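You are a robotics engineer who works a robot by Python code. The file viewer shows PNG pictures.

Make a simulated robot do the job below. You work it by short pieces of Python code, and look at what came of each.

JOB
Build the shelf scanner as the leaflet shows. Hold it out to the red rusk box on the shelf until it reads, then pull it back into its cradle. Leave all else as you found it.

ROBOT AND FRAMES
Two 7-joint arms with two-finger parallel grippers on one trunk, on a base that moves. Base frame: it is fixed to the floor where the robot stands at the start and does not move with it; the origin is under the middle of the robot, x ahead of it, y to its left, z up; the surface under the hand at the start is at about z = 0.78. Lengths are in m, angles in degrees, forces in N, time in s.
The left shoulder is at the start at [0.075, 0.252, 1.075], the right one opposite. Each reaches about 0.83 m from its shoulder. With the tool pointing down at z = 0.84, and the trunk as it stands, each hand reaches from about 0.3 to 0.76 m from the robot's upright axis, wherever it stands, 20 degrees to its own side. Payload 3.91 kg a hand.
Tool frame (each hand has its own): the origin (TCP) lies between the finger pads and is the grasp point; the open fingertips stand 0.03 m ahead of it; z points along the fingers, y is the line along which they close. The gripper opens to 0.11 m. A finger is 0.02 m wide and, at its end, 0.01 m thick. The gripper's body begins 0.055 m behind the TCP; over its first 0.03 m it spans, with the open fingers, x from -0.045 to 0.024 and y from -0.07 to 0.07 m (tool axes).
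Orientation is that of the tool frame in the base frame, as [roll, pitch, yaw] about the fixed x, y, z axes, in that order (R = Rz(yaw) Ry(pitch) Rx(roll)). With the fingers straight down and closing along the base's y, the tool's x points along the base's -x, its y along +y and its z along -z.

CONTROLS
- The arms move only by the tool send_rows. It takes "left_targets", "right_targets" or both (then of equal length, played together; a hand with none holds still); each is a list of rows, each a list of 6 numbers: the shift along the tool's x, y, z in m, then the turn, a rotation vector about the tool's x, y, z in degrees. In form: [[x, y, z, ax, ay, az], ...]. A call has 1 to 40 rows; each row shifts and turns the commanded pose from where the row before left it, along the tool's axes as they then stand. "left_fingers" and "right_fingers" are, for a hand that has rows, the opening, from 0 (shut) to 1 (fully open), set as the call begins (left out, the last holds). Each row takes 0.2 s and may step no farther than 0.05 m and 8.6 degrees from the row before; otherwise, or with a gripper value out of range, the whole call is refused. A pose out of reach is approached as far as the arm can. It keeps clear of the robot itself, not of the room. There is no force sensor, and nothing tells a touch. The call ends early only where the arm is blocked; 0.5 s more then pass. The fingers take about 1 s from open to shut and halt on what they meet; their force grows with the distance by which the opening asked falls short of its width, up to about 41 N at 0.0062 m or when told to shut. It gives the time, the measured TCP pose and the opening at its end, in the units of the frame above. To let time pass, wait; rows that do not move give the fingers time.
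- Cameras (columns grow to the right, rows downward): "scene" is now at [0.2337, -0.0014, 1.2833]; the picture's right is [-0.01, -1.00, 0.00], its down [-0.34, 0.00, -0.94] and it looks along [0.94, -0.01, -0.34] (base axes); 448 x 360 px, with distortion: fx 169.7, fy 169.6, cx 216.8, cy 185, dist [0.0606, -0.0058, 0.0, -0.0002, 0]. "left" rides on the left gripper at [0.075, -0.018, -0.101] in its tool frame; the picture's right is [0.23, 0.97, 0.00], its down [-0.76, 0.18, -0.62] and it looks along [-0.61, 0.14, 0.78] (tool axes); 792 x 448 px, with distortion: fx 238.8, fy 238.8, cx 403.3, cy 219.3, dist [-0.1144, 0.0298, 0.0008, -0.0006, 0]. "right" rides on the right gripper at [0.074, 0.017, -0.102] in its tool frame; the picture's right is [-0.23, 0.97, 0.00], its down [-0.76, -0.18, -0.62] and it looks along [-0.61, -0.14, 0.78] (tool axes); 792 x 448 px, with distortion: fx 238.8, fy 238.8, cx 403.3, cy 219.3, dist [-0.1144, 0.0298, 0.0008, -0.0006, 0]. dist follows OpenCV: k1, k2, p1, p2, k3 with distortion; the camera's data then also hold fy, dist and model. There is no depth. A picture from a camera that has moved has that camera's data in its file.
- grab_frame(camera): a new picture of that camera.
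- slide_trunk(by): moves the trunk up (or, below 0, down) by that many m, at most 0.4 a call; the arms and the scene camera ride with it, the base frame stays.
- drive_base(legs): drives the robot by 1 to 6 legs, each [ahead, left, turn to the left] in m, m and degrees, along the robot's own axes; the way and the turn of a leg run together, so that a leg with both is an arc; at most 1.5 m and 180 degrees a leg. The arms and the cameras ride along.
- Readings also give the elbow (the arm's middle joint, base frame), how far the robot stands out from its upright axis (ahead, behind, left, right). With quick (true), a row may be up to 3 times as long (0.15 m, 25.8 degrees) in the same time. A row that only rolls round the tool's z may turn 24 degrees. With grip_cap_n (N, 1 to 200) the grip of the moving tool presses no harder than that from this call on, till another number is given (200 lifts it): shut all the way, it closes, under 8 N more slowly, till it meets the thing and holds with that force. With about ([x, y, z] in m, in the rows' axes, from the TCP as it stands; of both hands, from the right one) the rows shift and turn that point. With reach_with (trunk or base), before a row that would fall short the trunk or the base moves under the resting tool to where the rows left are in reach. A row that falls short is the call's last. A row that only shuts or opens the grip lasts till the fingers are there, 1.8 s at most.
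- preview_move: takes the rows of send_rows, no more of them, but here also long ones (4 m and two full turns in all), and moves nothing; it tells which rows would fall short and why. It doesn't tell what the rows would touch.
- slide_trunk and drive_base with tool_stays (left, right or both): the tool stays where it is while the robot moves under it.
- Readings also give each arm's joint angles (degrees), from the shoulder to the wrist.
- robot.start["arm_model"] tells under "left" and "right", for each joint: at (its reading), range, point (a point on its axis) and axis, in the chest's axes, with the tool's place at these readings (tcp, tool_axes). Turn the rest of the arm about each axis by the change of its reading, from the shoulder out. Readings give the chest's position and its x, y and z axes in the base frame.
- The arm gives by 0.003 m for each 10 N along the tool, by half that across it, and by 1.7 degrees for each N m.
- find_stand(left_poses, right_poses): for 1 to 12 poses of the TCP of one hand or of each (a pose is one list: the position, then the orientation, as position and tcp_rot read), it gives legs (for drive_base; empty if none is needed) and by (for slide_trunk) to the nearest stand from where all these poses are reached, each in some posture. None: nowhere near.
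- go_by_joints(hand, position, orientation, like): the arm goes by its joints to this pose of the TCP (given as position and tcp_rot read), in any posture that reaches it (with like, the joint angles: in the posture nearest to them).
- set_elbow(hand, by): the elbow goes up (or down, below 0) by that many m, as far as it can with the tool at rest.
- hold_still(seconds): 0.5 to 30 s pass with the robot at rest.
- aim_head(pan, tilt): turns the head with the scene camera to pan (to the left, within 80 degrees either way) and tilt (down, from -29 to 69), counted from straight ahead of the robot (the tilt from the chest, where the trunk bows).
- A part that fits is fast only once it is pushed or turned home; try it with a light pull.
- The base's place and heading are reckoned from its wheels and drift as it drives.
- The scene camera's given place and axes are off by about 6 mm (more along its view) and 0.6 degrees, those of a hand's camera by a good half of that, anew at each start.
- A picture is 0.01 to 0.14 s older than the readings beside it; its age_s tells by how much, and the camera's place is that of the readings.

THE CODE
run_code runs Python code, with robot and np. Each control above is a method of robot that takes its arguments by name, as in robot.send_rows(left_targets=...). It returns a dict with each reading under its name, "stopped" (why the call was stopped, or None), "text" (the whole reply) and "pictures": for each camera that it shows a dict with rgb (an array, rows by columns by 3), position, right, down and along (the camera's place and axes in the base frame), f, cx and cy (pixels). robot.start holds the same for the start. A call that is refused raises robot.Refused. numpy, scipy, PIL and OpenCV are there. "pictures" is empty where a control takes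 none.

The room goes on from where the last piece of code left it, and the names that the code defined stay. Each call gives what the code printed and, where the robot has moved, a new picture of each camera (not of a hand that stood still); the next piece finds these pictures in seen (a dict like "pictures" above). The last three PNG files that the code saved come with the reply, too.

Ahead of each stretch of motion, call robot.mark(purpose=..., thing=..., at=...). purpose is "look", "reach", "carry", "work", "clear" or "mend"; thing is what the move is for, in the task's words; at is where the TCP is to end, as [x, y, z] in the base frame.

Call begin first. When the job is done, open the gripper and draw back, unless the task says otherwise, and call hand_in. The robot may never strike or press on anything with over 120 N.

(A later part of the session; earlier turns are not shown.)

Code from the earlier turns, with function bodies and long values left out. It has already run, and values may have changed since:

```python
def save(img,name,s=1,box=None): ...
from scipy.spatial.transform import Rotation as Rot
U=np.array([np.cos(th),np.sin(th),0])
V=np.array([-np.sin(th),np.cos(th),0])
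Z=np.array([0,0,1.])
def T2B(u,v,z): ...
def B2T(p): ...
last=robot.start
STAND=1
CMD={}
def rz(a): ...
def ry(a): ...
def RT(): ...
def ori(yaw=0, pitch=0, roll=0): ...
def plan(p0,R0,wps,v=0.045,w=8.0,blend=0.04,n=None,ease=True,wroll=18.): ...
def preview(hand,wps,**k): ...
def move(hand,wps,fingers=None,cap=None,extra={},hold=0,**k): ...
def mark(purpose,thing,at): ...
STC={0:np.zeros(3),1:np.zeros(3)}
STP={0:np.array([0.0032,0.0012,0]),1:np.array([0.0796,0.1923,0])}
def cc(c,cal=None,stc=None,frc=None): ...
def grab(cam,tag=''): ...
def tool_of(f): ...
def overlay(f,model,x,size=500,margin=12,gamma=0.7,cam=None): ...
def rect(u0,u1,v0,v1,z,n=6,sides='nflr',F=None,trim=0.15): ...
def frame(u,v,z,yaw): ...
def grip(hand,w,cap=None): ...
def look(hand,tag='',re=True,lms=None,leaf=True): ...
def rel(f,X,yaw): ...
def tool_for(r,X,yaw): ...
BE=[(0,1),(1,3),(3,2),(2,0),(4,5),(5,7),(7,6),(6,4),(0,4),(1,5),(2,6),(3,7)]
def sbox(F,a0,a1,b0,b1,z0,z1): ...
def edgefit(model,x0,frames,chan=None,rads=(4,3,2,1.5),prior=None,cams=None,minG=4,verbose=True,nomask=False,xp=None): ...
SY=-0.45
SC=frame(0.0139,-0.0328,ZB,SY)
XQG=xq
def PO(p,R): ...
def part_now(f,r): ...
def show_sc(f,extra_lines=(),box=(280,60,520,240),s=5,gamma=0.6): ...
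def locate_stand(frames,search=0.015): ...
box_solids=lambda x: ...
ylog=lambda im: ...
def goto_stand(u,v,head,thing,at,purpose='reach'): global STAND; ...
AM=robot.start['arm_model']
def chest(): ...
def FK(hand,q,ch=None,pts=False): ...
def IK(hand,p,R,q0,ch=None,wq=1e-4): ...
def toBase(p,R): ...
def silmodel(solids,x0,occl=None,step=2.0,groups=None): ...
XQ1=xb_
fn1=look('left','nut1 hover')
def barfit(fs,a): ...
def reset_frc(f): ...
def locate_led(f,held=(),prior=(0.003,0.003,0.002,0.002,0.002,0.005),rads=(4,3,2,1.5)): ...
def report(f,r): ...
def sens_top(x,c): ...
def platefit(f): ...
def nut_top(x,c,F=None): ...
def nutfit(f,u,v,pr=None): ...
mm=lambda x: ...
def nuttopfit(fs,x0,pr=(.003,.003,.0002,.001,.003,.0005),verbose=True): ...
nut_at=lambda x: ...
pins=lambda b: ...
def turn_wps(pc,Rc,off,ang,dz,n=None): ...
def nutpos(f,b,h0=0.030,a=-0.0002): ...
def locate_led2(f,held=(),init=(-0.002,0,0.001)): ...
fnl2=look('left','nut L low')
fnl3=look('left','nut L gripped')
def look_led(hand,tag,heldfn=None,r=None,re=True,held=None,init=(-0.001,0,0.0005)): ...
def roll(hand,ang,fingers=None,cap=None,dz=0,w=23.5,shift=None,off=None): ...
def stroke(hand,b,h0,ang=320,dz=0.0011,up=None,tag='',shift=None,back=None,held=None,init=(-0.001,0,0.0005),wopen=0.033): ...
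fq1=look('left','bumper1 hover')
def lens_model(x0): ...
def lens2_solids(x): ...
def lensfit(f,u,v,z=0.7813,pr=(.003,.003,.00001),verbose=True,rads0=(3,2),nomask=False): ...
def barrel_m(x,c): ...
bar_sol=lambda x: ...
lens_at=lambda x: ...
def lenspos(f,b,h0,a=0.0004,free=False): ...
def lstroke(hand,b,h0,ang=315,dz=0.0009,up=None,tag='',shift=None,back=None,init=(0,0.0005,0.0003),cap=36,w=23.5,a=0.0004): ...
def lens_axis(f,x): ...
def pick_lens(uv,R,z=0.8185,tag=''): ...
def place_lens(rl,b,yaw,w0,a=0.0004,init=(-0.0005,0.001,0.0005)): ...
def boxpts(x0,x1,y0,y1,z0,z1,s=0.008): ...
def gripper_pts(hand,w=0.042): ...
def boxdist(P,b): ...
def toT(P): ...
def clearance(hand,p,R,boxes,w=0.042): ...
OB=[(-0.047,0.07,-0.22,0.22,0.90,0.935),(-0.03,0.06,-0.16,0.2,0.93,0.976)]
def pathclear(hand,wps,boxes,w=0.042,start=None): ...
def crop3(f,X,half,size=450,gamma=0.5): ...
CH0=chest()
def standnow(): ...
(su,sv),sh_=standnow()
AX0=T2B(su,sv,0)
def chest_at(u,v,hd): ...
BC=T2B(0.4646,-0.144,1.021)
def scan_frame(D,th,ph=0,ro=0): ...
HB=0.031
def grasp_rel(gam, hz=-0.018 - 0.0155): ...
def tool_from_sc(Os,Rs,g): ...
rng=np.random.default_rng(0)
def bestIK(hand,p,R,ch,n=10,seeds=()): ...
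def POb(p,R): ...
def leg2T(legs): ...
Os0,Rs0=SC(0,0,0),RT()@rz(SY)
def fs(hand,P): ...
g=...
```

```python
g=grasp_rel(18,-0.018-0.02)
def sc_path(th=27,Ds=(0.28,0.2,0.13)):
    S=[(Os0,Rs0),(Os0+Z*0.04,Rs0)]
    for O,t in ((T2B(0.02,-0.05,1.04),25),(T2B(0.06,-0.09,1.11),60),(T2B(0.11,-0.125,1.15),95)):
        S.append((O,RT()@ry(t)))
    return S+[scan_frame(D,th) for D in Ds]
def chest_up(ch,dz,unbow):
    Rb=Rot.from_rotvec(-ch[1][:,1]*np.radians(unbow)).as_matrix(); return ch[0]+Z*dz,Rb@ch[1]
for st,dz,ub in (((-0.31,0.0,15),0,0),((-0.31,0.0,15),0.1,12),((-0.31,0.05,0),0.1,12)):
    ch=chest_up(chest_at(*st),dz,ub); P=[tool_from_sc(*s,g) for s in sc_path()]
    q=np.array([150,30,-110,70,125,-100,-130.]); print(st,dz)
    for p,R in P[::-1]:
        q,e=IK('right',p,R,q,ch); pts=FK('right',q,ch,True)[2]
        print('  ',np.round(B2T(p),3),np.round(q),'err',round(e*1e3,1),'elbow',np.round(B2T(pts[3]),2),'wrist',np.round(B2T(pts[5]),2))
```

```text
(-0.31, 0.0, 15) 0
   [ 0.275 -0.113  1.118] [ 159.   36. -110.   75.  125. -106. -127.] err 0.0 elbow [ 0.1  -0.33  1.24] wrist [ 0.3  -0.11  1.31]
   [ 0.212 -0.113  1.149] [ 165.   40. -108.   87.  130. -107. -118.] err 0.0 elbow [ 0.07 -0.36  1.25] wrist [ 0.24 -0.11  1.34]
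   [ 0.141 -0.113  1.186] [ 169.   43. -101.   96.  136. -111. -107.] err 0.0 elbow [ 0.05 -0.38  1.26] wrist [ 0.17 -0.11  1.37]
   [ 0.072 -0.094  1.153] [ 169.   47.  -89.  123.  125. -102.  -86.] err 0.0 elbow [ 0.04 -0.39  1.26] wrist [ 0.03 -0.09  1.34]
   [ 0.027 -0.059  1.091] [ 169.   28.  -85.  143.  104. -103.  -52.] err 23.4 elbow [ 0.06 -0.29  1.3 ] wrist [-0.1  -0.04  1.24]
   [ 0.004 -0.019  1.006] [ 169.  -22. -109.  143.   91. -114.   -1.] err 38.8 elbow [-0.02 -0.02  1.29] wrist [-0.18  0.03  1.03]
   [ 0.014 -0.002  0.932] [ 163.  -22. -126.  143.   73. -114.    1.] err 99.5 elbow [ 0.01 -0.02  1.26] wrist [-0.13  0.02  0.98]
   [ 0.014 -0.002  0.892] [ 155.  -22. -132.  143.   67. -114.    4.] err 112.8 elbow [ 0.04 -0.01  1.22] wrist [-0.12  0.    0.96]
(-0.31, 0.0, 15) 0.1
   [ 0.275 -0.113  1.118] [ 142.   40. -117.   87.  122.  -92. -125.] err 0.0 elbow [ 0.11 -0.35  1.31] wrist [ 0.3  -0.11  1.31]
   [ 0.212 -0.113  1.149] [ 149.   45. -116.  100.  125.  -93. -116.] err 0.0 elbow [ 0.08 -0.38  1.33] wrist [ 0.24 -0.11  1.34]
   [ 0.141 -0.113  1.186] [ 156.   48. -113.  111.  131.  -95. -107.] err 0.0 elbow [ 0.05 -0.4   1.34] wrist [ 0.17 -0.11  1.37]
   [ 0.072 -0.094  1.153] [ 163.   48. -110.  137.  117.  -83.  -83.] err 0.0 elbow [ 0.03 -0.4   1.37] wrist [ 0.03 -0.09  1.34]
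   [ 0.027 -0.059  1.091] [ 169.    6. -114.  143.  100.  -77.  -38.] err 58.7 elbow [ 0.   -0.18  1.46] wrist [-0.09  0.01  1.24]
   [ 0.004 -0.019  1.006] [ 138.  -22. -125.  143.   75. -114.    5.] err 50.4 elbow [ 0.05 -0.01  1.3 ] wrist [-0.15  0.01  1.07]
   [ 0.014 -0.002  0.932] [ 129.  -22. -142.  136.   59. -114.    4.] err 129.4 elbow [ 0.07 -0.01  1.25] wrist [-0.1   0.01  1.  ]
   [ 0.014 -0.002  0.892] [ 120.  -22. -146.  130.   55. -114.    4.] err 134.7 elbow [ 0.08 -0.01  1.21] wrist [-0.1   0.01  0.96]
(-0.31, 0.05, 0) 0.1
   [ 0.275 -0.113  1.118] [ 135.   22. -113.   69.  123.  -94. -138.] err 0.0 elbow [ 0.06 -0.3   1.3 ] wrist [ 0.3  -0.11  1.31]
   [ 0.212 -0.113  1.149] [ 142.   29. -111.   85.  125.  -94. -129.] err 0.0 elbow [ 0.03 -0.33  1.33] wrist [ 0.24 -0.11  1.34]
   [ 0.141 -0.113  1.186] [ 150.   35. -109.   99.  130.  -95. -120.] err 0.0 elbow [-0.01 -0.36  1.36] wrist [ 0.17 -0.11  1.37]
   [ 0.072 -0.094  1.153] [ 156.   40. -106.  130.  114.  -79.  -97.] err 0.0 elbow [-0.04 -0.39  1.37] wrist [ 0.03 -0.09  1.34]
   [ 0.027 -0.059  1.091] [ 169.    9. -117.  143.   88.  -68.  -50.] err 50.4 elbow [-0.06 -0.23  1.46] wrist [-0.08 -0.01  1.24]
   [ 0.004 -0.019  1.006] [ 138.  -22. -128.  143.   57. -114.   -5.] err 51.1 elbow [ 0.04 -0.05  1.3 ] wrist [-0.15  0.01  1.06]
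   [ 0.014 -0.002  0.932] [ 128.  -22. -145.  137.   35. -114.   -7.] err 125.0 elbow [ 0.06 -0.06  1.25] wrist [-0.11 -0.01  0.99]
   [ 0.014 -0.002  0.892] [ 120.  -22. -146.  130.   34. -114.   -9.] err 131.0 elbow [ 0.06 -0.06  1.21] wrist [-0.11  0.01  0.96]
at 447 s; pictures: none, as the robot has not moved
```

```python
def virt(st):
    (su,sv),sh=standnow(); Q=rz(sh-st[2]); A=T2B(su,sv,0); B=T2B(st[0],st[1],0); dz=st[3] if len(st)>3 else 0
    return lambda p,R:(A+Q@(p-B)-Z*dz,Q@R)
def longrows(start,P):
    p,R=start; rows=[]
    for q,Q in P:
        rows.append([float(a) for a in np.r_[R.T@(q-p),np.degrees(Rot.from_matrix(R.T@Q).as_rotvec())]]); p,R=q,Q
    return rows
def sc_path(th=27,Ds=(0.26,0.2,0.13)):
    S=[(Os0,Rs0),(Os0+Z*0.04,Rs0)]
    for O,t in ((T2B(0.07,-0.02,1.02),12),(T2B(0.12,-0.02,1.07),35),(T2B(0.16,-0.04,1.13),65),(T2B(0.18,-0.09,1.155),95)):
        S.append((O,RT()@ry(t)))
    return S+[scan_frame(D,th) for D in Ds]
pc,Rc=CMD['right']
lead=[(pc+Z*0.05,Rc),(T2B(0.0,-0.25,1.05),ori(30)),(T2B(0.0,-0.30,1.05),ori(110)),(T2B(0.0,-0.25,1.05),ori(180))]
for st in ((-0.37,0,0),(-0.34,0.0,10),(-0.31,0.0,15),(-0.31,0.05,0),(-0.31,-0.05,10)):
    vt=virt(st); pg,Rg=tool_from_sc(Os0,Rs0,g)
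    P=[(T2B(-0.02,-0.08,1.02),ori(180,-55)),(pg-U*0.075+Z*0.03,ori(180,-95)),(pg-Rg[:,2]*0.07,Rg)]+[tool_from_sc(*s,g) for s in sc_path()]
    rows=longrows((pc,Rc),lead+[vt(*x) for x in P])
    print(st,len(rows),robot.preview_move(right_targets=rows)['text'])
```

```text
(-0.37, 0, 0) 16 right hand would fall short: row 5, 6, 7, 8, 9, 10, 11, 16 (row 5: joint 4 at its end (1 is at the shoulder); short by 0.09 m and 29.0 degrees; no clear posture reaches the last pose from here; it does with the base 0.1 m ahead and 0.0 to the left; it does with the tool turned by [12.0, -27.0, -3.0] degrees about the base axes; with reach_with the robot looks for a place from which the rows are in reach)
(-0.34, 0.0, 10) 16 right hand would fall short: row 5, 6, 7, 8, 9, 10, 11 (row 5: joint 4 at its end (1 is at the shoulder); short by 0.086 m and 36.0 degrees; another posture of the arm reaches the last pose; with reach_with the robot looks for a place from which the rows are in reach)
(-0.31, 0.0, 15) 16 right hand would fall short: row 5, 6, 7, 8, 9, 10, 11, 12 (row 5: joint 4 at its end (1 is at the shoulder); short by 0.101 m and 38.0 degrees; another posture of the arm reaches the last pose; with reach_with the robot looks for a place from which the rows are in reach)
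(-0.31, 0.05, 0) 16 right hand would fall short: row 5, 6, 7, 8, 9, 10, 11, 12 (row 5: joint 4 at its end (1 is at the shoulder); short by 0.094 m and 35.0 degrees; another posture of the arm reaches the last pose; with reach_with the robot looks for a place from which the rows are in reach)
(-0.31, -0.05, 10) 16 right hand would fall short: row 5, 6, 7, 8, 9, 10, 11, 12 (row 5: joint 4 at its end (1 is at the shoulder); short by 0.122 m and 36.0 degrees; another posture of the arm reaches the last pose; with reach_with the robot looks for a place from which the rows are in reach)
at 447 s; pictures: scene
```

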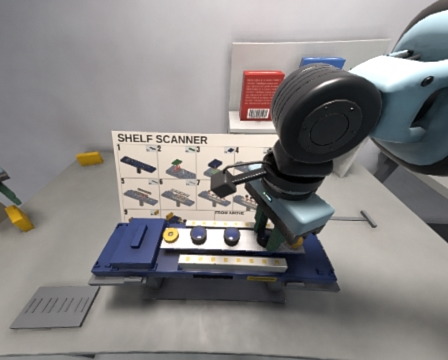

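```python
p,R,Ps=FK('right',np.zeros(7),(np.zeros(3),np.eye(3)),True)
def axes_at(hand,q):
    m=AM[hand]; R=np.eye(3); out=[]
    for a,qi,q0 in zip(m['axis'],q,m['at']):
        a=np.array(a)/np.linalg.norm(a); out.append(R@a); R=R@Rot.from_rotvec(a*np.radians(qi-q0)).as_matrix()
    return np.array(out)
print(np.round(np.array(Ps),4)); print(np.round(axes_at('right',np.zeros(7)),3)); print(np.round(p,4),np.round(R,3))
```

```text
[[ 0.02   -0.182   0.    ]
 [ 0.02   -0.252   0.    ]
 [ 0.02   -0.252  -0.0998]
 [ 0.05   -0.252  -0.3328]
 [ 0.02   -0.252  -0.431 ]
 [ 0.02   -0.2521 -0.6399]
 [ 0.02   -0.2521 -0.6949]]
[[ 0. -1.  0.]
 [-1.  0.  0.]
 [-0. -0. -1.]
 [ 0. -1.  0.]
 [-0. -0. -1.]
 [-0. -1.  0.]
 [-0. -0. -1.]]
[ 0.0199 -0.2521 -0.83  ] [[-1. -0. -0.]
 [-0.  1. -0.]
 [ 0. -0. -1.]]
at 447 s; pictures: none, as the robot has not moved
```

```python
RGR=np.array(AM['right']['range'])
Ssh=np.array([0.02,-0.252,0]); e_=np.array([0.03,0,-0.3328]); f_=np.array([-0.03,0,-0.3071]); R0t=np.diag([-1.,1,-1])
q4s=np.radians(np.arange(12,170,0.25)); wq=e_+Rot.from_rotvec(np.outer(-q4s,[0,1,0])).apply(f_); dq=np.linalg.norm(wq,axis=1)
PS=np.radians(np.arange(0,360,5))
def allIK(p,R,ch):
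    pc,Rc=ch; W=Rc.T@(p-0.19*R[:,2]-pc)-Ssh; Rt=Rc.T@R; d=np.linalg.norm(W)
    if d>dq[0] or d<dq[-1]: return None
    q4=np.interp(-d,-dq,q4s); R4=Rot.from_rotvec([0,-q4,0]); w=e_+R4.apply(f_)
    A=Rot.align_vectors([W/d],[w/d])[0]; Rs=Rot.from_rotvec(np.outer(PS,W/d))*A
    a=Rs.as_euler('YXZ',degrees=True); s1=-a; s2=-np.c_[a[:,0]+180,180-a[:,1],a[:,2]+180]
    Rw=(Rs*R4).inv()*Rot.from_matrix(Rt@R0t.T); b=Rw.as_euler('ZYZ',degrees=True); w1=-b; w2=-np.c_[b[:,0]+180,-b[:,1],b[:,2]+180]
    Q=np.concatenate([np.c_[s,np.full(len(PS),np.degrees(q4)),w] for s in(s1,s2) for w in(w1,w2)]); Q=(Q+180)%360-180
    E=np.tile(Ssh+Rs.apply(e_),(4,1)); Wc=W+Ssh
    m=np.minimum(Q-RGR[:,0],RGR[:,1]-Q).min(1)
    # forearm and upper arm clear of the torso (box in the chest's frame) and of the table
    for t in(0,0.33,0.66,1):
        X=E*(1-t)+Wc*t; dd=np.linalg.norm(np.maximum(np.abs(X-[0.0,0,-0.15])-[0.13,0.15,0.40],0),axis=1); m=np.minimum(m,(dd-0.055)*400)
        XT=toT(pc+X@Rc.T); dd=np.linalg.norm(np.c_[np.maximum(-0.115-XT[:,0],0),np.maximum(XT[:,2]-0.7813,0)],axis=1); 
        if t<1: m=np.minimum(m,(dd-0.055)*400)
    return Q,m,toT(pc+E@Rc.T)
def densify(P,dl=0.025,da=6):
    o=[P[0]]
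    for (p,R),(q,Q) in zip(P[:-1],P[1:]):
        rv=Rot.from_matrix(Q@R.T).as_rotvec(); n=int(np.ceil(max(np.linalg.norm(q-p)/dl,np.degrees(np.linalg.norm(rv))/da,1)))
        o+=[(p+(q-p)*k/n,Rot.from_rotvec(rv*k/n).as_matrix()@R) for k in range(1,n+1)]
    return o
def dp(P,chs,jump=22):
    import warnings
    prev=None; hist=[]
    for k,(p,R) in enumerate(P):
        with warnings.catch_warnings():
            warnings.simplefilter('ignore'); s=allIK(p,R,chs[k] if isinstance(chs,list) else chs)
        if s is None: return -99,k,None
        Q,m,E=s; ok=m>-25; Q,m,E=Q[ok],m[ok],E[ok]
        if not len(Q): return -98,k,None
        if prev is None: val=m; cost=np.zeros(len(m)); bp=None
        else:
            D=np.abs(Q[:,None]-prev[0][None]).max(2); C=np.where(D<jump,np.minimum(prev[1][None],m[:,None]),-999); S=C-1e-4*(prev[2][None]+D**2/10-np.minimum(m,40)[:,None]); bp=S.argmax(1); ii=np.arange(len(m)); val=C[ii,bp]; cost=prev[2][bp]+D[ii,bp]**2/10-np.minimum(m,40)
            if val.max()<-900: return -97,k,None
        prev=(Q,val,cost); hist.append((Q,m,E,bp))
    i=int((prev[1]-1e-4*prev[2]).argmax()); best=prev[1][i]; out=[]
    for Q,m,E,bp in hist[::-1]:
        out.append((Q[i],m[i],E[i])); i=bp[i] if bp is not None else None
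    return best,len(P),out[::-1]
q=np.array(last['right_joint angles']); p,R=FK('right',q); s=allIK(p,R,chest()); print(q,np.round(s[0][np.abs(s[0]-q).max(1).argmin()]))
pg,Rg=tool_from_sc(Os0,Rs0,g)
Pfull=densify([(pg-Rg[:,2]*0.07,Rg)]+[tool_from_sc(*s,g) for s in sc_path()]); print(len(Pfull))
import time; t0=time.time(); res=[]
for dz,ub in((0,0),(0.1,12)):
  for u in(-0.31,-0.35):
    for v in(-0.3,-0.2,-0.1,0.0,0.1):
        row=[]
        for hd in(0,15,30,45):
            ch=chest_up(chest_at(u,v,hd),dz,ub); b,k,o=dp(Pfull,ch); row.append((round(b),k))
        print(dz,u,v,row)
print(time.time()-t0)
```

```text
[ 153.8   30.9 -104.   122.   115.7  -78.7  151.9] [ 153.   31. -103.  122.  115.  -79.  152.]
34
0 -0.31 -0.3 [(-99, 22), (-99, 31), (-19, 34), (-22, 34)]
0 -0.31 -0.2 [(-99, 31), (-19, 34), (-97, 23), (-21, 34)]
0 -0.31 -0.1 [(-22, 34), (-97, 20), (-24, 34), (-22, 34)]
0 -0.31 0.0 [(-22, 34), (-97, 22), (-22, 34), (-23, 34)]
0 -0.31 0.1 [(-22, 34), (-22, 34), (-99, 9), (-98, 8)]
0 -0.35 -0.3 [(-99, 20), (-99, 27), (-14, 34), (-17, 34)]
0 -0.35 -0.2 [(-99, 27), (-99, 33), (-23, 34), (-16, 34)]
0 -0.35 -0.1 [(-99, 32), (-20, 34), (-20, 34), (-18, 34)]
0 -0.35 0.0 [(-11, 34), (-22, 34), (-21, 34), (-22, 34)]
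0 -0.35 0.1 [(-11, 34), (-17, 34), (-99, 10), (-99, 8)]
0.1 -0.31 -0.3 [(-99, 0), (-20, 34), (-15, 34), (-20, 34)]
0.1 -0.31 -0.2 [(-99, 33), (-14, 34), (-97, 24), (-20, 34)]
0.1 -0.31 -0.1 [(-16, 34), (-22, 34), (-23, 34), (-15, 34)]
0.1 -0.31 0.0 [(-16, 34), (-23, 34), (-20, 34), (-24, 34)]
0.1 -0.31 0.1 [(-16, 34), (-22, 34), (-99, 13), (-98, 11)]
0.1 -0.35 -0.3 [(-99, 0), (-99, 31), (-9, 34), (-18, 34)]
0.1 -0.35 -0.2 [(-99, 31), (-8, 34), (-20, 34), (-17, 34)]
0.1 -0.35 -0.1 [(-3, 34), (-15, 34), (-20, 34), (-13, 34)]
0.1 -0.35 0.0 [(-4, 34), (-17, 34), (-15, 34), (-21, 34)]
0.1 -0.35 0.1 [(-1, 34), (-12, 34), (-24, 34), (-98, 11)]
12.218042135238647
at 447 s; pictures: none, as the robot has not moved
```

```python
def showdp(P,ch,step=2):
    b,k,o=dp(P,ch); print('best',round(b,1),k)
    if o:
        for i in list(range(0,len(o),step))+[len(o)-1]: print('  ',i,np.round(B2T(P[i][0]),3),np.round(o[i][0]),'m',round(o[i][1]),'elbow',np.round(o[i][2],2))
    return o
o=showdp(Pfull,chest_up(chest_at(-0.35,0.1,0),0.1,12))
PA=densify([(pg-Rg[:,2]*0.07,Rg)]+[tool_from_sc(*s,g) for s in sc_path()[:6]])
for dz,ub in((0,0),(0.1,12),(0.17,22)):
  for u in(-0.38,-0.42,-0.46,-0.5):
    print(dz,u,[(v,hd,round(dp(PA,chest_up(chest_at(u,v,hd),dz,ub))[0])) for v in(-0.1,0,0.1,0.2) for hd in(-15,0)])
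PB=densify([tool_from_sc(*s,g) for s in sc_path()[5:]])
for dz,ub in((0,0),(0.1,12),(0.17,22)):
  for u in(-0.29,-0.32,-0.35):
    print('scan',dz,u,[(v,hd,round(dp(PB,chest_up(chest_at(u,v,hd),dz,ub))[0])) for v in(0,0.1,0.2) for hd in(0,15)])
```

```text
best -1.0 34
   0 [-0.052 -0.001  0.87 ] [  36.   31. -101.  115.  -96. -101.  -84.] m -1 elbow [-0.19 -0.3   0.89]
   2 [-0.008 -0.002  0.885] [  42.   32. -100.  116.  -90.  -99.  -84.] m 14 elbow [-0.16 -0.3   0.9 ]
   4 [ 0.014 -0.002  0.912] [  47.   33. -100.  120.  -85.  -98.  -87.] m 17 elbow [-0.14 -0.3   0.91]
   6 [0.03  0.002 0.949] [ 53.  32. -99. 128. -77. -99. -93.] m 16 elbow [-0.12 -0.3   0.92]
   8 [0.062 0.011 0.983] [  62.   31.  -97.  134.  -59. -102.  -98.] m 10 elbow [-0.07 -0.29  0.95]
   10 [0.08  0.011 1.011] [  72.   29.  -94.  141.  -36. -109.  -99.] m 3 elbow [-0.03 -0.29  0.99]
   12 [0.098 0.011 1.039] [  85.   29.  -88.  143.   -8. -114.  -95.] m 1 elbow [ 0.   -0.28  1.05]
   14 [0.107 0.004 1.064] [  95.   30.  -83.  142.   17. -113.  -89.] m 2 elbow [ 0.02 -0.29  1.1 ]
   16 [ 0.116 -0.002  1.089] [ 105.   32.  -79.  139.   40. -108.  -87.] m 5 elbow [ 0.02 -0.3   1.16]
   18 [ 0.126 -0.009  1.114] [ 113.   34.  -77.  132.   58. -103.  -89.] m 12 elbow [ 0.01 -0.31  1.2 ]
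   20 [ 0.132 -0.029  1.132] [126.  38. -85. 124.  78. -93. -95.] m 20 elbow [-0.01 -0.33  1.26]
   22 [ 0.139 -0.049  1.149] [ 141.   39. -100.  115.   98.  -84. -106.] m 29 elbow [-0.04 -0.34  1.32]
   24 [ 0.146 -0.073  1.163] [ 144.   39. -104.  104.  111.  -88. -117.] m 26 elbow [-0.04 -0.33  1.33]
   26 [ 0.155 -0.1    1.172] [ 149.   36. -114.   94.  124.  -92. -129.] m 21 elbow [-0.05 -0.32  1.35]
   28 [ 0.177 -0.113  1.168] [ 149.   32. -121.   84.  130.  -94. -138.] m 21 elbow [-0.04 -0.3   1.35]
   30 [ 0.212 -0.113  1.149] [ 147.   27. -125.   75.  131.  -92. -144.] m 22 elbow [-0.02 -0.28  1.35]
   32 [ 0.254 -0.113  1.128] [ 140.   22. -124.   63.  129.  -93. -149.] m 22 elbow [ 0.01 -0.25  1.32]
   33 [ 0.275 -0.113  1.118] [ 136.   19. -123.   55.  128.  -95. -152.] m 20 elbow [ 0.02 -0.23  1.31]
0 -0.38 [(-0.1, -15, -7), (-0.1, 0, -2), (0, -15, -5), (0, 0, -4), (0.1, -15, 5), (0.1, 0, -1), (0.2, -15, 4), (0.2, 0, -9)]
0 -0.42 [(-0.1, -15, -99), (-0.1, 0, 5), (0, -15, 6), (0, 0, 4), (0.1, -15, 17), (0.1, 0, 7), (0.2, -15, 11), (0.2, 0, -2)]
0 -0.46 [(-0.1, -15, -99), (-0.1, 0, 6), (0, -15, -99), (0, 0, 12), (0.1, -15, 12), (0.1, 0, 13), (0.2, -15, 15), (0.2, 0, 6)]
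0 -0.5 [(-0.1, -15, -99), (-0.1, 0, -99), (0, -15, -99), (0, 0, 17), (0.1, -15, -99), (0.1, 0, 17), (0.2, -15, -99), (0.2, 0, 14)]
0.1 -0.38 [(-0.1, -15, -1), (-0.1, 0, 3), (0, -15, 8), (0, 0, 2), (0.1, -15, 18), (0.1, 0, 6), (0.2, -15, 10), (0.2, 0, -2)]
0.1 -0.42 [(-0.1, -15, 1), (-0.1, 0, 10), (0, -15, 19), (0, 0, 9), (0.1, -15, 25), (0.1, 0, 12), (0.2, -15, 18), (0.2, 0, 5)]
0.1 -0.46 [(-0.1, -15, -99), (-0.1, 0, 17), (0, -15, 12), (0, 0, 17), (0.1, -15, 27), (0.1, 0, 19), (0.2, -15, 25), (0.2, 0, 12)]
0.1 -0.5 [(-0.1, -15, -99), (-0.1, 0, 14), (0, -15, -99), (0, 0, 24), (0.1, -15, 18), (0.1, 0, 26), (0.2, -15, 15), (0.2, 0, 20)]
0.17 -0.38 [(-0.1, -15, -21), (-0.1, 0, -8), (0, -15, -10), (0, 0, -8), (0.1, -15, 0), (0.1, 0, -8), (0.2, -15, 10), (0.2, 0, 2)]
0.17 -0.42 [(-0.1, -15, -5), (-0.1, 0, 7), (0, -15, 5), (0, 0, 7), (0.1, -15, 15), (0.1, 0, 7), (0.2, -15, 23), (0.2, 0, 10)]
0.17 -0.46 [(-0.1, -15, -6), (-0.1, 0, 14), (0, -15, 15), (0, 0, 17), (0.1, -15, 27), (0.1, 0, 19), (0.2, -15, 29), (0.2, 0, 17)]
0.17 -0.5 [(-0.1, -15, -99), (-0.1, 0, 13), (0, -15, 5), (0, 0, 23), (0.1, -15, 22), (0.1, 0, 28), (0.2, -15, 20), (0.2, 0, 25)]
scan 0 -0.29 [(0, 0, 6), (0, 15, 6), (0.1, 0, 3), (0.1, 15, 12), (0.2, 0, 3), (0.2, 15, 11)]
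scan 0 -0.32 [(0, 0, 7), (0, 15, 3), (0.1, 0, 4), (0.1, 15, 10), (0.2, 0, 0), (0.2, 15, 11)]
scan 0 -0.35 [(0, 0, 3), (0, 15, 3), (0.1, 0, 4), (0.1, 15, 8), (0.2, 0, 1), (0.2, 15, 10)]
scan 0.1 -0.29 [(0, 0, 22), (0, 15, 17), (0.1, 0, 19), (0.1, 15, 11), (0.2, 0, 13), (0.2, 15, 10)]
scan 0.1 -0.32 [(0, 0, 22), (0, 15, 18), (0.1, 0, 18), (0.1, 15, 16), (0.2, 0, 13), (0.2, 15, 15)]
scan 0.1 -0.35 [(0, 0, 21), (0, 15, 18), (0.1, 0, 19), (0.1, 15, 16), (0.2, 0, 15), (0.2, 15, 20)]
scan 0.17 -0.29 [(0, 0, 25), (0, 15, 12), (0.1, 0, 17), (0.1, 15, 4), (0.2, 0, 14), (0.2, 15, 3)]
scan 0.17 -0.32 [(0, 0, 28), (0, 15, 17), (0.1, 0, 23), (0.1, 15, 10), (0.2, 0, 21), (0.2, 15, 9)]
scan 0.17 -0.35 [(0, 0, 27), (0, 15, 22), (0.1, 0, 26), (0.1, 15, 15), (0.2, 0, 22), (0.2, 15, 15)]
at 447 s; pictures: none, as the robot has not moved
```

```python
pc,Rc=CMD['right']
Rr=ori(180,-95); pr_=T2B(-0.01,-0.47,0.90)
wr=[(pc+Z*0.04,rz(5)@Rc,0.012),(T2B(0.03,-0.22,1.035),ori(10),0.05),(T2B(0.05,-0.36,1.0),ori(100),0.05),(T2B(0.07,-0.46,0.93),ori(175,-25),0.05),(T2B(0.04,-0.47,0.90),ori(180,-60),0.03),(pr_,Rr)]
preview('right',wr,w=16)
OB2=OB+[(-0.115,0.585,-0.65,0.65,0.70,0.7813),(0.17,0.23,-0.50,-0.31,0.78,0.792)]
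print(pathclear('right',wr,OB2))
P=densify([(pc,Rc)]+[x[:2] for x in wr]); o=showdp(P,chest(),step=6)
```

```text
22 rows: right hand would fall short: row 22 (row 22: joint 2 at its end (1 is at the shoulder); short by 0.006 m and 4.0 degrees; another posture of the arm reaches the last pose; with reach_with the robot looks for a place from which the rows are in reach)
[8, 26, 26, 27, 27, 27, 28, 28, 28, 33, 41, 51, 62, 60, 62, 66, 74, 84, 96, 109, 121, 127, 134, 138, 134, 131, 130, 132, 136, 130, 124, 117, 111, 106, 102, 99, 99, 94, 85, 73, 62, 56]
best 4.8 57
   0 [ 0.014 -0.093  0.992] [143.  32. -92. 122. 110. -88. 157.] m 15 elbow [-0.01 -0.4   1.18]
   6 [ 0.019 -0.132  1.033] [154.  38. -98. 121. 118. -88. 121.] m 14 elbow [-0.05 -0.43  1.22]
   12 [ 0.026 -0.191  1.034] [148.  48. -91. 123. 115. -96.  83.] m 19 elbow [-0.07 -0.48  1.18]
   18 [ 0.034 -0.248  1.028] [153.  57. -99. 123. 114. -96.  38.] m 17 elbow [-0.11 -0.52  1.18]
   24 [ 0.042 -0.304  1.014] [149.  66. -97. 122. 109. -99.  -7.] m 16 elbow [-0.14 -0.54  1.14]
   30 [ 0.05 -0.36  1.  ] [ 155.   72. -107.  118.  106.  -98.  -53.] m 15 elbow [-0.18 -0.56  1.14]
   36 [ 0.059 -0.403  0.97 ] [ 106.   79.  -56.  124.   87. -103.  -89.] m 12 elbow [-0.2  -0.57  1.06]
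   42 [ 0.067 -0.446  0.94 ] [  59.   93.  -21.  126.   80.  -79. -128.] m 18 elbow [-0.27 -0.59  1.09]
   48 [ 0.05  -0.467  0.91 ] [  63.  116.  -55.  136.   37.  -27. -107.] m 8 elbow [-0.34 -0.56  1.19]
   54 [ 0.007 -0.47   0.9  ] [ 114.  120. -121.  138.  -65.  -31.  -45.] m 6 elbow [-0.43 -0.56  1.08]
   56 [-0.01 -0.47  0.9 ] [ 108.  116. -127.  135.  -85.  -50.  -31.] m 9 elbow [-0.41 -0.56  1.08]
at 447 s; pictures: scene
```

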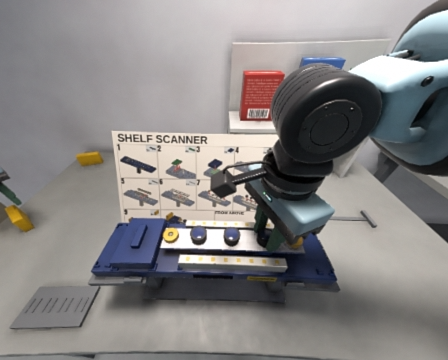

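```python
wr=[(pc+Z*0.045,rz(5)@Rc,0.012),(T2B(0.01,-0.22,1.045),ori(-25),0.05),(T2B(-0.02,-0.44,1.04),ori(15))]
preview('right',wr)
mark('clear','let go of third lens and draw back',wr[-1][0])
grip('right',0.046,cap=36)
move('right',wr)
def bump_solids(x):
    F=frame(*x[:4]); c=x[7]
    top=(np.array([F(a*(x[4]-k*c),b*(x[5]-k*c),x[6]-c+k*c) for k in(0,1) for a in(-1,1) for b in(-1,1)]),BE)
    return [sbox(F,-x[4],x[4],-x[5],x[5],0,x[6]-c),top]
def bumpfit(fs,x0,pr=(.003,.003,.00001,2,.001,.001,.002,.001),rads0=(4,3),chan=None,verbose=True):
    x=np.array(x0,float)
    for rads in(rads0,(2,1.5)): x=edgefit(silmodel(bump_solids,x),x,fs,chan=chan,prior=list(pr),rads=rads,verbose=False)
    if verbose: print('  bumper',np.round(x[:3],4),round(x[3],2),np.round(x[4:]*1e3,1))
    return x
xq=bumpfit([fq1],np.r_[XQ1[:4],0.01,0.04,0.048,0.004])
xo=bumpfit([fn1,fnl2,fnl3,fq1],xq)
save(np.hstack([overlay(f,silmodel(bump_solids,xo),xo,size=480) for f in (fn1,fnl2,fq1)]),'p1.png')
```

```text
13 rows: every row is in reach
right T [ 0.0142 -0.0921  0.9896] err mm [ 0.4  0.6 -2.1] deg [ 0.29  0.34 -0.22] grip 0.0462 q [153.9, 30.9, -104.1, 122.0, 115.7, -78.6, 152.9] elbow [-0.04 -0.39  1.23] t 448.1
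right T [-0.0193 -0.4405  1.0386] err mm [ 0.7 -0.5 -1.4] deg [ 0.09  0.44 -0.22] grip 0.0462 q [144.4, 88.2, -83.2, 120.9, 107.3, -115.0, 22.5] elbow [-0.26 -0.58  1.09] t 451.3
  bumper [0.1703 0.5723 0.7813] -38.16 [ 8.8 40.4 49.   3.8]
  bumper [0.1701 0.5729 0.7813] -38.02 [ 8.7 38.5 51.6  3.1]
at 451 s; pictures: scene, right, p1.png
```

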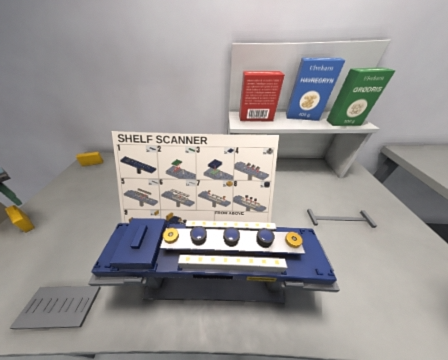

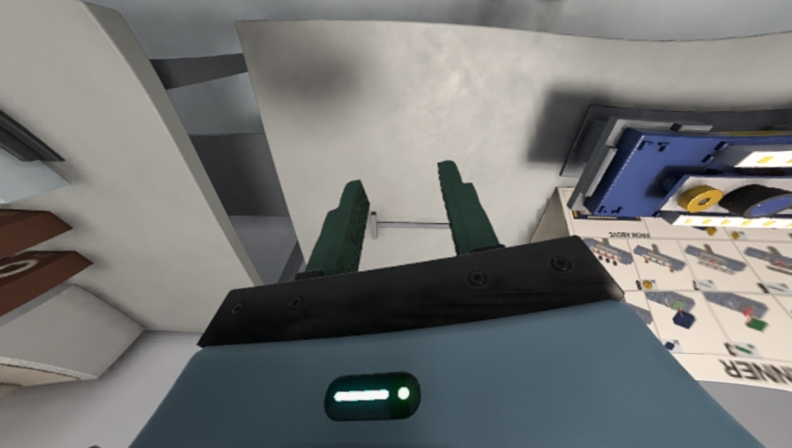

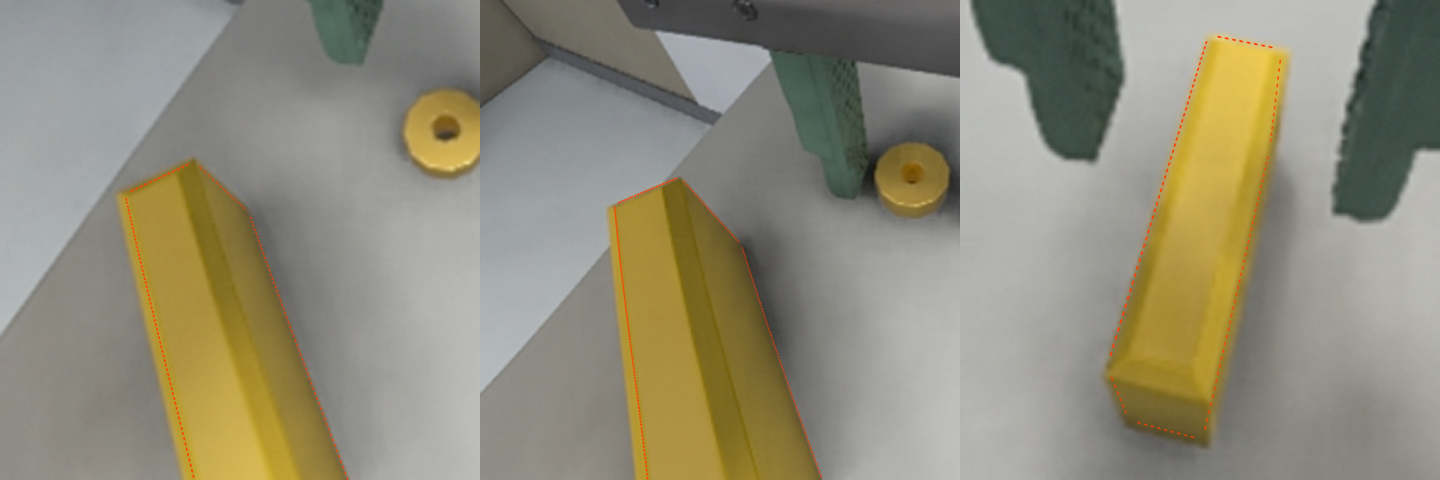

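```python
xo=bumpfit([fn1,fnl2,fnl3,fq1],np.r_[XQ1[:4],0.01,0.04,0.05,0.004],chan=ylog)
xq=bumpfit([fq1],np.r_[xo[:4],0.01,0.04,xo[6],xo[7]],chan=ylog,pr=(.003,.003,.00001,2,.0003,.0003,.0005,.0003))
Rq=ori(xq[3]-90); pg=T2B(xq[0],xq[1],0.7813+0.052)
mark('reach','bumper',pg)
move('left',[(pg+Z*0.03,Rq,0.008),(pg,Rq)],v=0.016,fingers=0.034/0.11)
fq2=look('left','bumper1 low')
xq2=bumpfit([fq2],xq,chan=ylog,pr=(.003,.003,.00001,2,.0003,.0003,.0005,.0003))
p,R=tool_of(fq2); print('foot in tool',R.T@(T2B(*xq2[:3])-p), part_now(fq2,rel(fq2,T2B(*xq2[:3]),xq2[3])))
save(np.hstack([overlay(f,silmodel(bump_solids,x),x,size=480) for f,x in ((fnl2,xo),(fq1,xq),(fq2,xq2))]),'p1.png')
```

```text
bumper [0.1692 0.5737 0.7813] -38.17 [ 9.6 38.4 51.5  3.6]
  bumper [0.1697 0.5735 0.7813] -38.38 [ 9.2 39.5 50.6  4. ]
left T [0.171  0.5726 0.8357] err mm [ 1.3 -0.9  2.4] deg [ 0.03  0.36 -0.04] grip 0.0338 q [114.5, 64.5, -88.0, 64.6, 89.1, -85.1, -129.0] elbow [-0.14  0.54  1.05] t 452.5
  pic 170 bumper1 low [0.1696 0.5726 0.8346] vs cmd [-0.1 -0.9  1.3] [-0.01  0.37 -0.16]
  bumper [0.1686 0.5736 0.7813] -38.05 [ 9.5 39.4 50.1  4.1]
foot in tool [ 0.0004 -0.0011  0.0533] [  0.1686   0.5736   0.7813 -38.053 ]
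at 453 s; pictures: scene, left, p1.png
```

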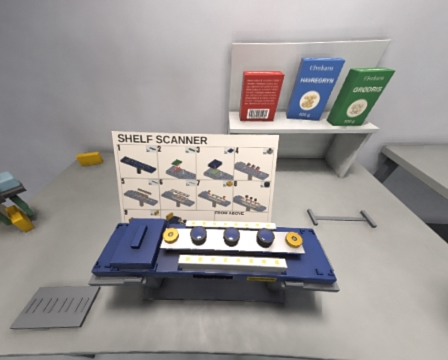

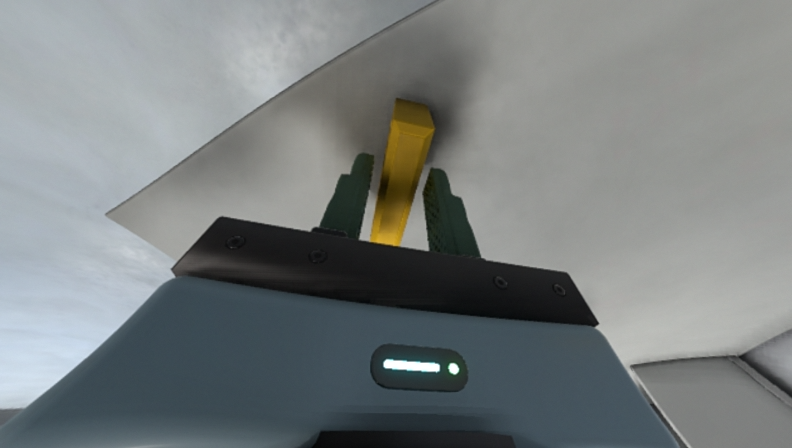

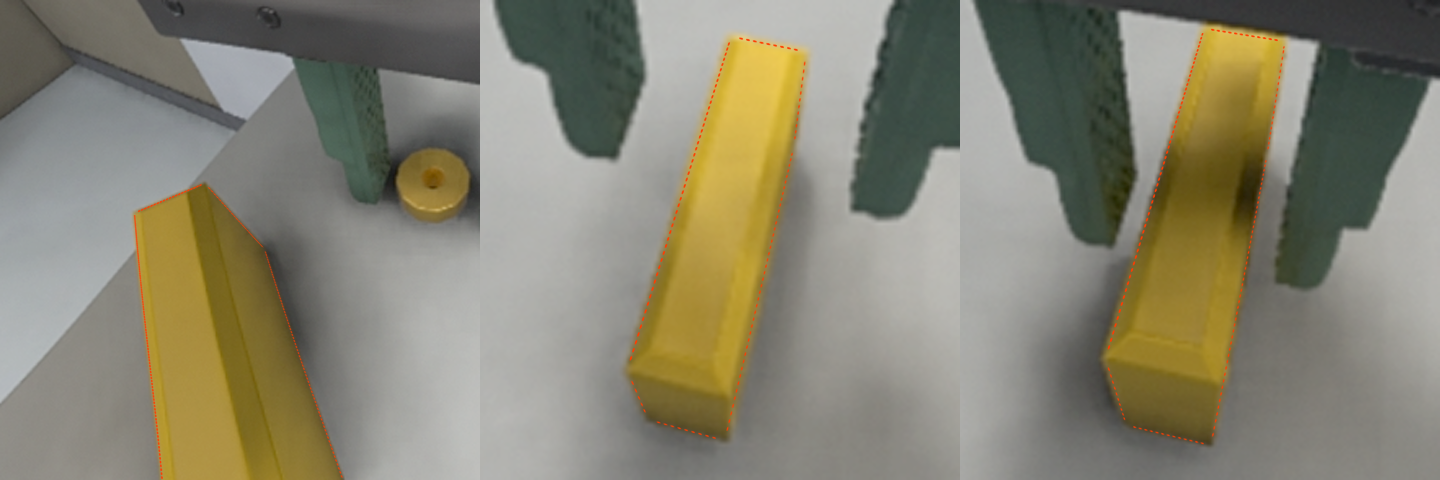

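```python
grip('left',0.0,cap=36)
fq3=look('left','bumper1 gripped')
xq3=bumpfit([fq3],xq2,chan=ylog,pr=(.003,.003,.00001,2,.0003,.0003,.0005,.0003))
p,R=tool_of(fq3); print('foot in tool',R.T@(T2B(*xq3[:3])-p))
rq=rel(fq3,T2B(*xq3[:3]),xq3[3])
bump_at=lambda x: box_solids(np.r_[x[:4],0.01,0.04,0.05])
print(XQG)
pe,Re=tool_for(rq,SC(0,-0.1588,0),SY-90+0.25)
w=[(p+Z*0.08,R,0.03),(T2B(0.06,0.40,1.03),ori(-155),0.08),(T2B(0.015,0.15,1.06),Re,0.05),(pe+Z*0.075+V*0.015,Re,0.02),(pe+Z*0.014,Re)]
preview('left',w)
mark('carry','bumper',pe)
move('left',w)
qa=look_led('left','bumper1 above',bump_at,rq,init=(0,0,0.0005))
def seatrect(b): return rect(-0.0404,0.0404,b-0.0105,b+0.0105,0.003,6,F=SC)
x=part_now(qa,rq)
save(show_sc(qa,seatrect(-0.1588)+silmodel(bump_at,x)(x,cc(qa)),box=(200,40,520,260),s=4),'p1.png')
```

```text
left T [0.171  0.5726 0.8356] err mm [ 1.4 -0.1  1. ] deg [ 0.04 -0.01  0.12] grip 0.019 q [114.5, 64.5, -88.0, 64.6, 89.1, -85.0, -129.1] elbow [-0.14  0.54  1.05] t 453.5
  pic 171 bumper1 gripped [0.1696 0.5726 0.8345] vs cmd [ 0.   0.  -0.1] [ 0.   -0.01  0.  ]
  bumper [0.1698 0.5726 0.7813] -38.61 [ 9.6 39.4 49.6  4.3]
foot in tool [0.0003 0.0004 0.0532]
[ 0.2227 -0.1588  0.0404  0.0105  0.006   0.0029  0.0023]
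23 rows: left hand would fall short: row 20, 21, 23 (row 20: the arm would meet the robot's body; short by 0.01 m and 0.0 degrees; no clear posture reaches the last pose from here; it does with the base -0.071 m ahead and -0.071 to the left; it does with the tool turned by [-14.0, 6.0, 0.0] degrees about the base axes; with reach_with the robot looks for a place from which the rows are in reach)
NOTE {'left hand out of reach, approached as far as the arm can': "row 20 (row 20: the arm would meet the robot's body; short by 0.011 m and 0.0 degrees)"}
left T [ 0.0137 -0.1337  1.0576] err mm [ 1.1 57.7 60.4] deg [-0.07 -0.33  0.21] grip 0.019 q [145.2, -9.3, -83.2, 81.0, 112.4, -96.3, -87.8] elbow [-0.    0.17  1.2 ] t 458.0
  pic 172 bumper1 above [ 0.0124 -0.133   1.0573] vs cmd [-0.2 58.4 60.1] [-0.01 -0.3   0.14]
  locate_led 172 n 64 corr mm [1.1 0.5 0.4] deg [ 0.02 -0.01  0.34]
  tool SC [  0.4 -99.7 128.2] vs cmd [ 0.9 59.  61. ] [ 0.   -0.31  0.48]
  part SC [  0.8 -99.8  75. ] yaw -89.27 tilt [0.31 0.  ]
at 458 s; pictures: scene, left, p1.png
```

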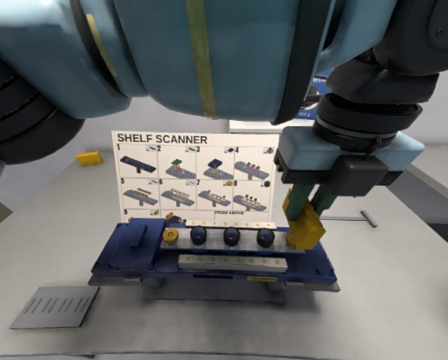

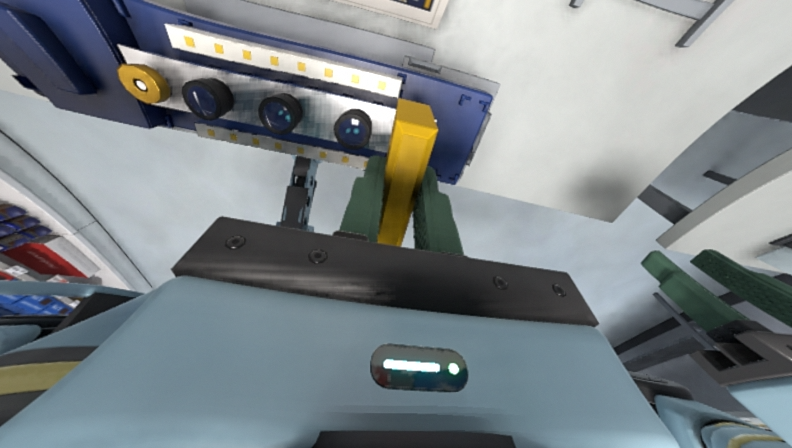

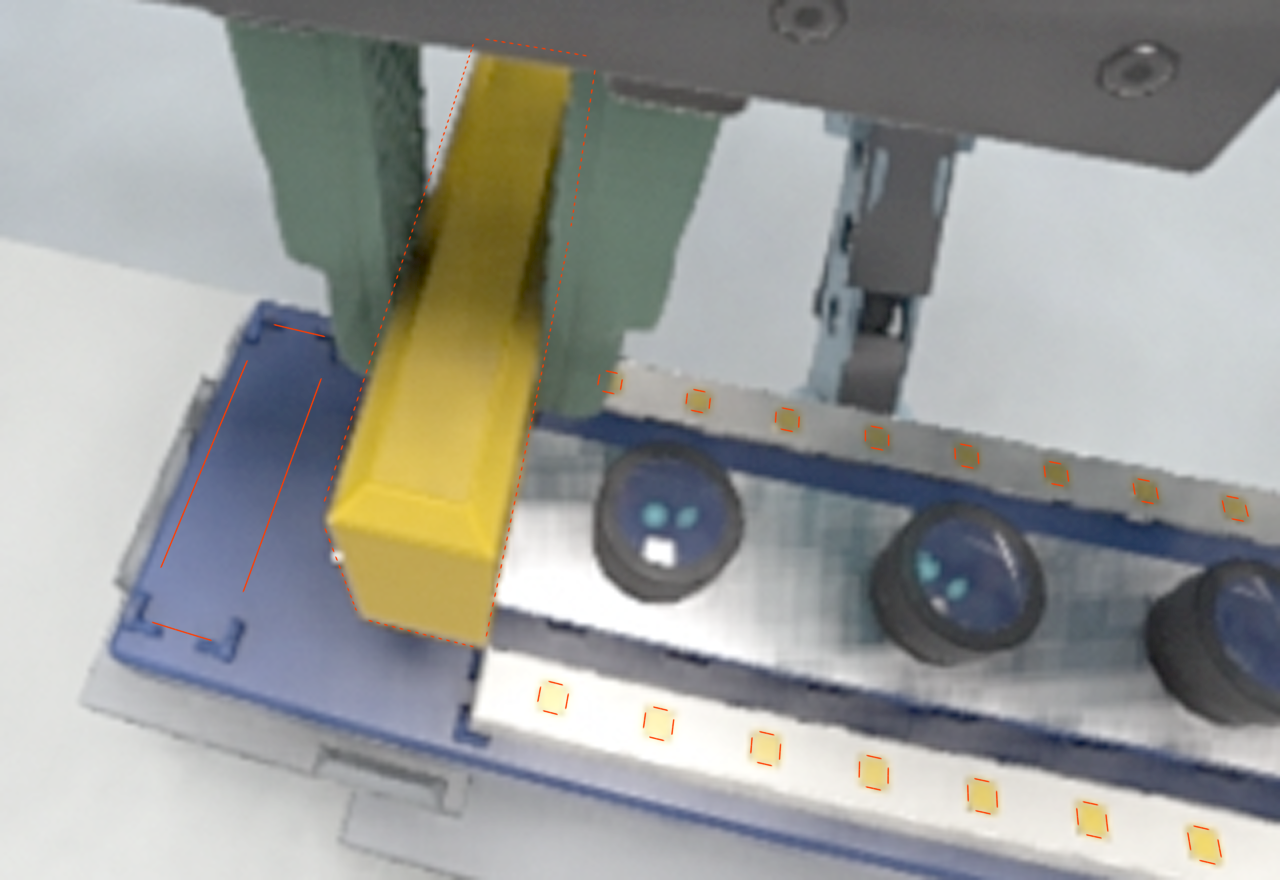

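```python
def preview(hand,wps,strict=True,**k):
    rows,_=plan(*CMD[hand],wps,**k)
    r=robot.preview_move(**{hand+'_targets':rows[:40]}); print(len(rows),'rows:',r['text'])
    if strict and 'every row is in reach' not in r['text']: raise RuntimeError('preview falls short')
    return r
print(fs('left',[(pe+Z*0.06,Re),(pe+Z*0.014,Re),(pe-Z*0.008,Re)]))
print(fs('left',[(pe,Re)]))
for d in ((0,0,-0.10),(0.03,0,-0.10),(0.05,0,0),(0,0.06,0),(0,0.1,0)):
    D=RT()@np.array(d); print(d,robot.preview_move(left_targets=longrows(CMD['left'],[(CMD['left'][0]+D,Re),(pe+Z*0.07+D,Re),(pe+Z*0.014+D,Re),(pe-Z*0.008+D,Re)]))['text'][:150])
```

```text
([-0.369, -0.08, 0.578], 0.0)
([-0.369, -0.08, 0.578], 0.0)
(0, 0, -0.1) left hand would fall short: row 2, 3, 4 (row 2: the arm would meet the robot's body; short by 0.048 m and 0.0 degrees; no clear posture reaches the la
(0.03, 0, -0.1) left hand would fall short: row 2, 3, 4 (row 2: the arm would meet the robot's body; short by 0.048 m and 0.0 degrees; no clear posture reaches the la
(0.05, 0, 0) left hand would fall short: row 1, 2, 3, 4 (row 1: the arm would meet the robot's body; short by 0.02 m and 0.0 degrees; no clear posture reaches the 
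(0, 0.06, 0) every row is in reach
(0, 0.1, 0) every row is in reach
at 458 s; pictures: scene
```

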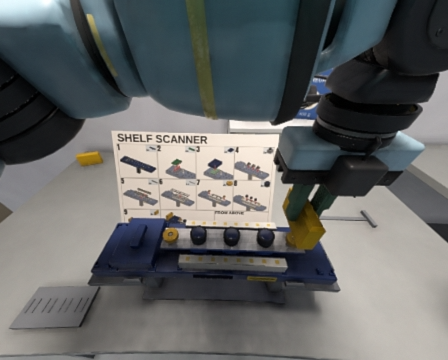

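```python
goto_stand(-0.37,-0.075,0.58,'bumper',pe,purpose='carry')
s1=grab('scene','stand R'); h1=grab('left','stand R'); r1=grab('right','stand R')
locate_stand([s1,h1,r1])
print(standnow())
qa=look_led('left','bumper1 above',bump_at,rq,init=(0,0,0.0005))
x=part_now(qa,rq)
save(show_sc(qa,seatrect(-0.1588)+silmodel(bump_at,x)(x,cc(qa)),box=(280,40,600,260),s=4),'p1.png')
```

```text
leg [-0.001 -0.07   0.002]
{} [0.1115, 0.0989, -21.1] [0.484, 0.31, 0.315, 0.65] 459.7
stand 4 [ 2.7 -0.5] -0.1 [('scene', 110, 0.1, array([-0.6, -0.1, -0. ])), ('right', 45, 0.12, array([ 0.6,  0.1, -0.2]))]
(array([-0.3759, -0.0734]), np.float64(0.899664653462807))
  pic 176 bumper1 above [ 0.0134 -0.2008  1.0581] vs cmd [-0.6  0.4 -1.3] [ 0.03  0.03 -0.07]
  locate_led 176 n 64 corr mm [ 0.5 -0.3 -0.3] deg [-0.04 -0.03  0.29]
  tool SC [   1.3 -168.3  128.3] vs cmd [-0.2  0.1 -1.1] [-0.    0.    0.22]
  part SC [   1.7 -168.5   75.1] yaw -89.29 tilt [0.33 0.02]
at 460 s; pictures: scene, right, left, p1.png
```

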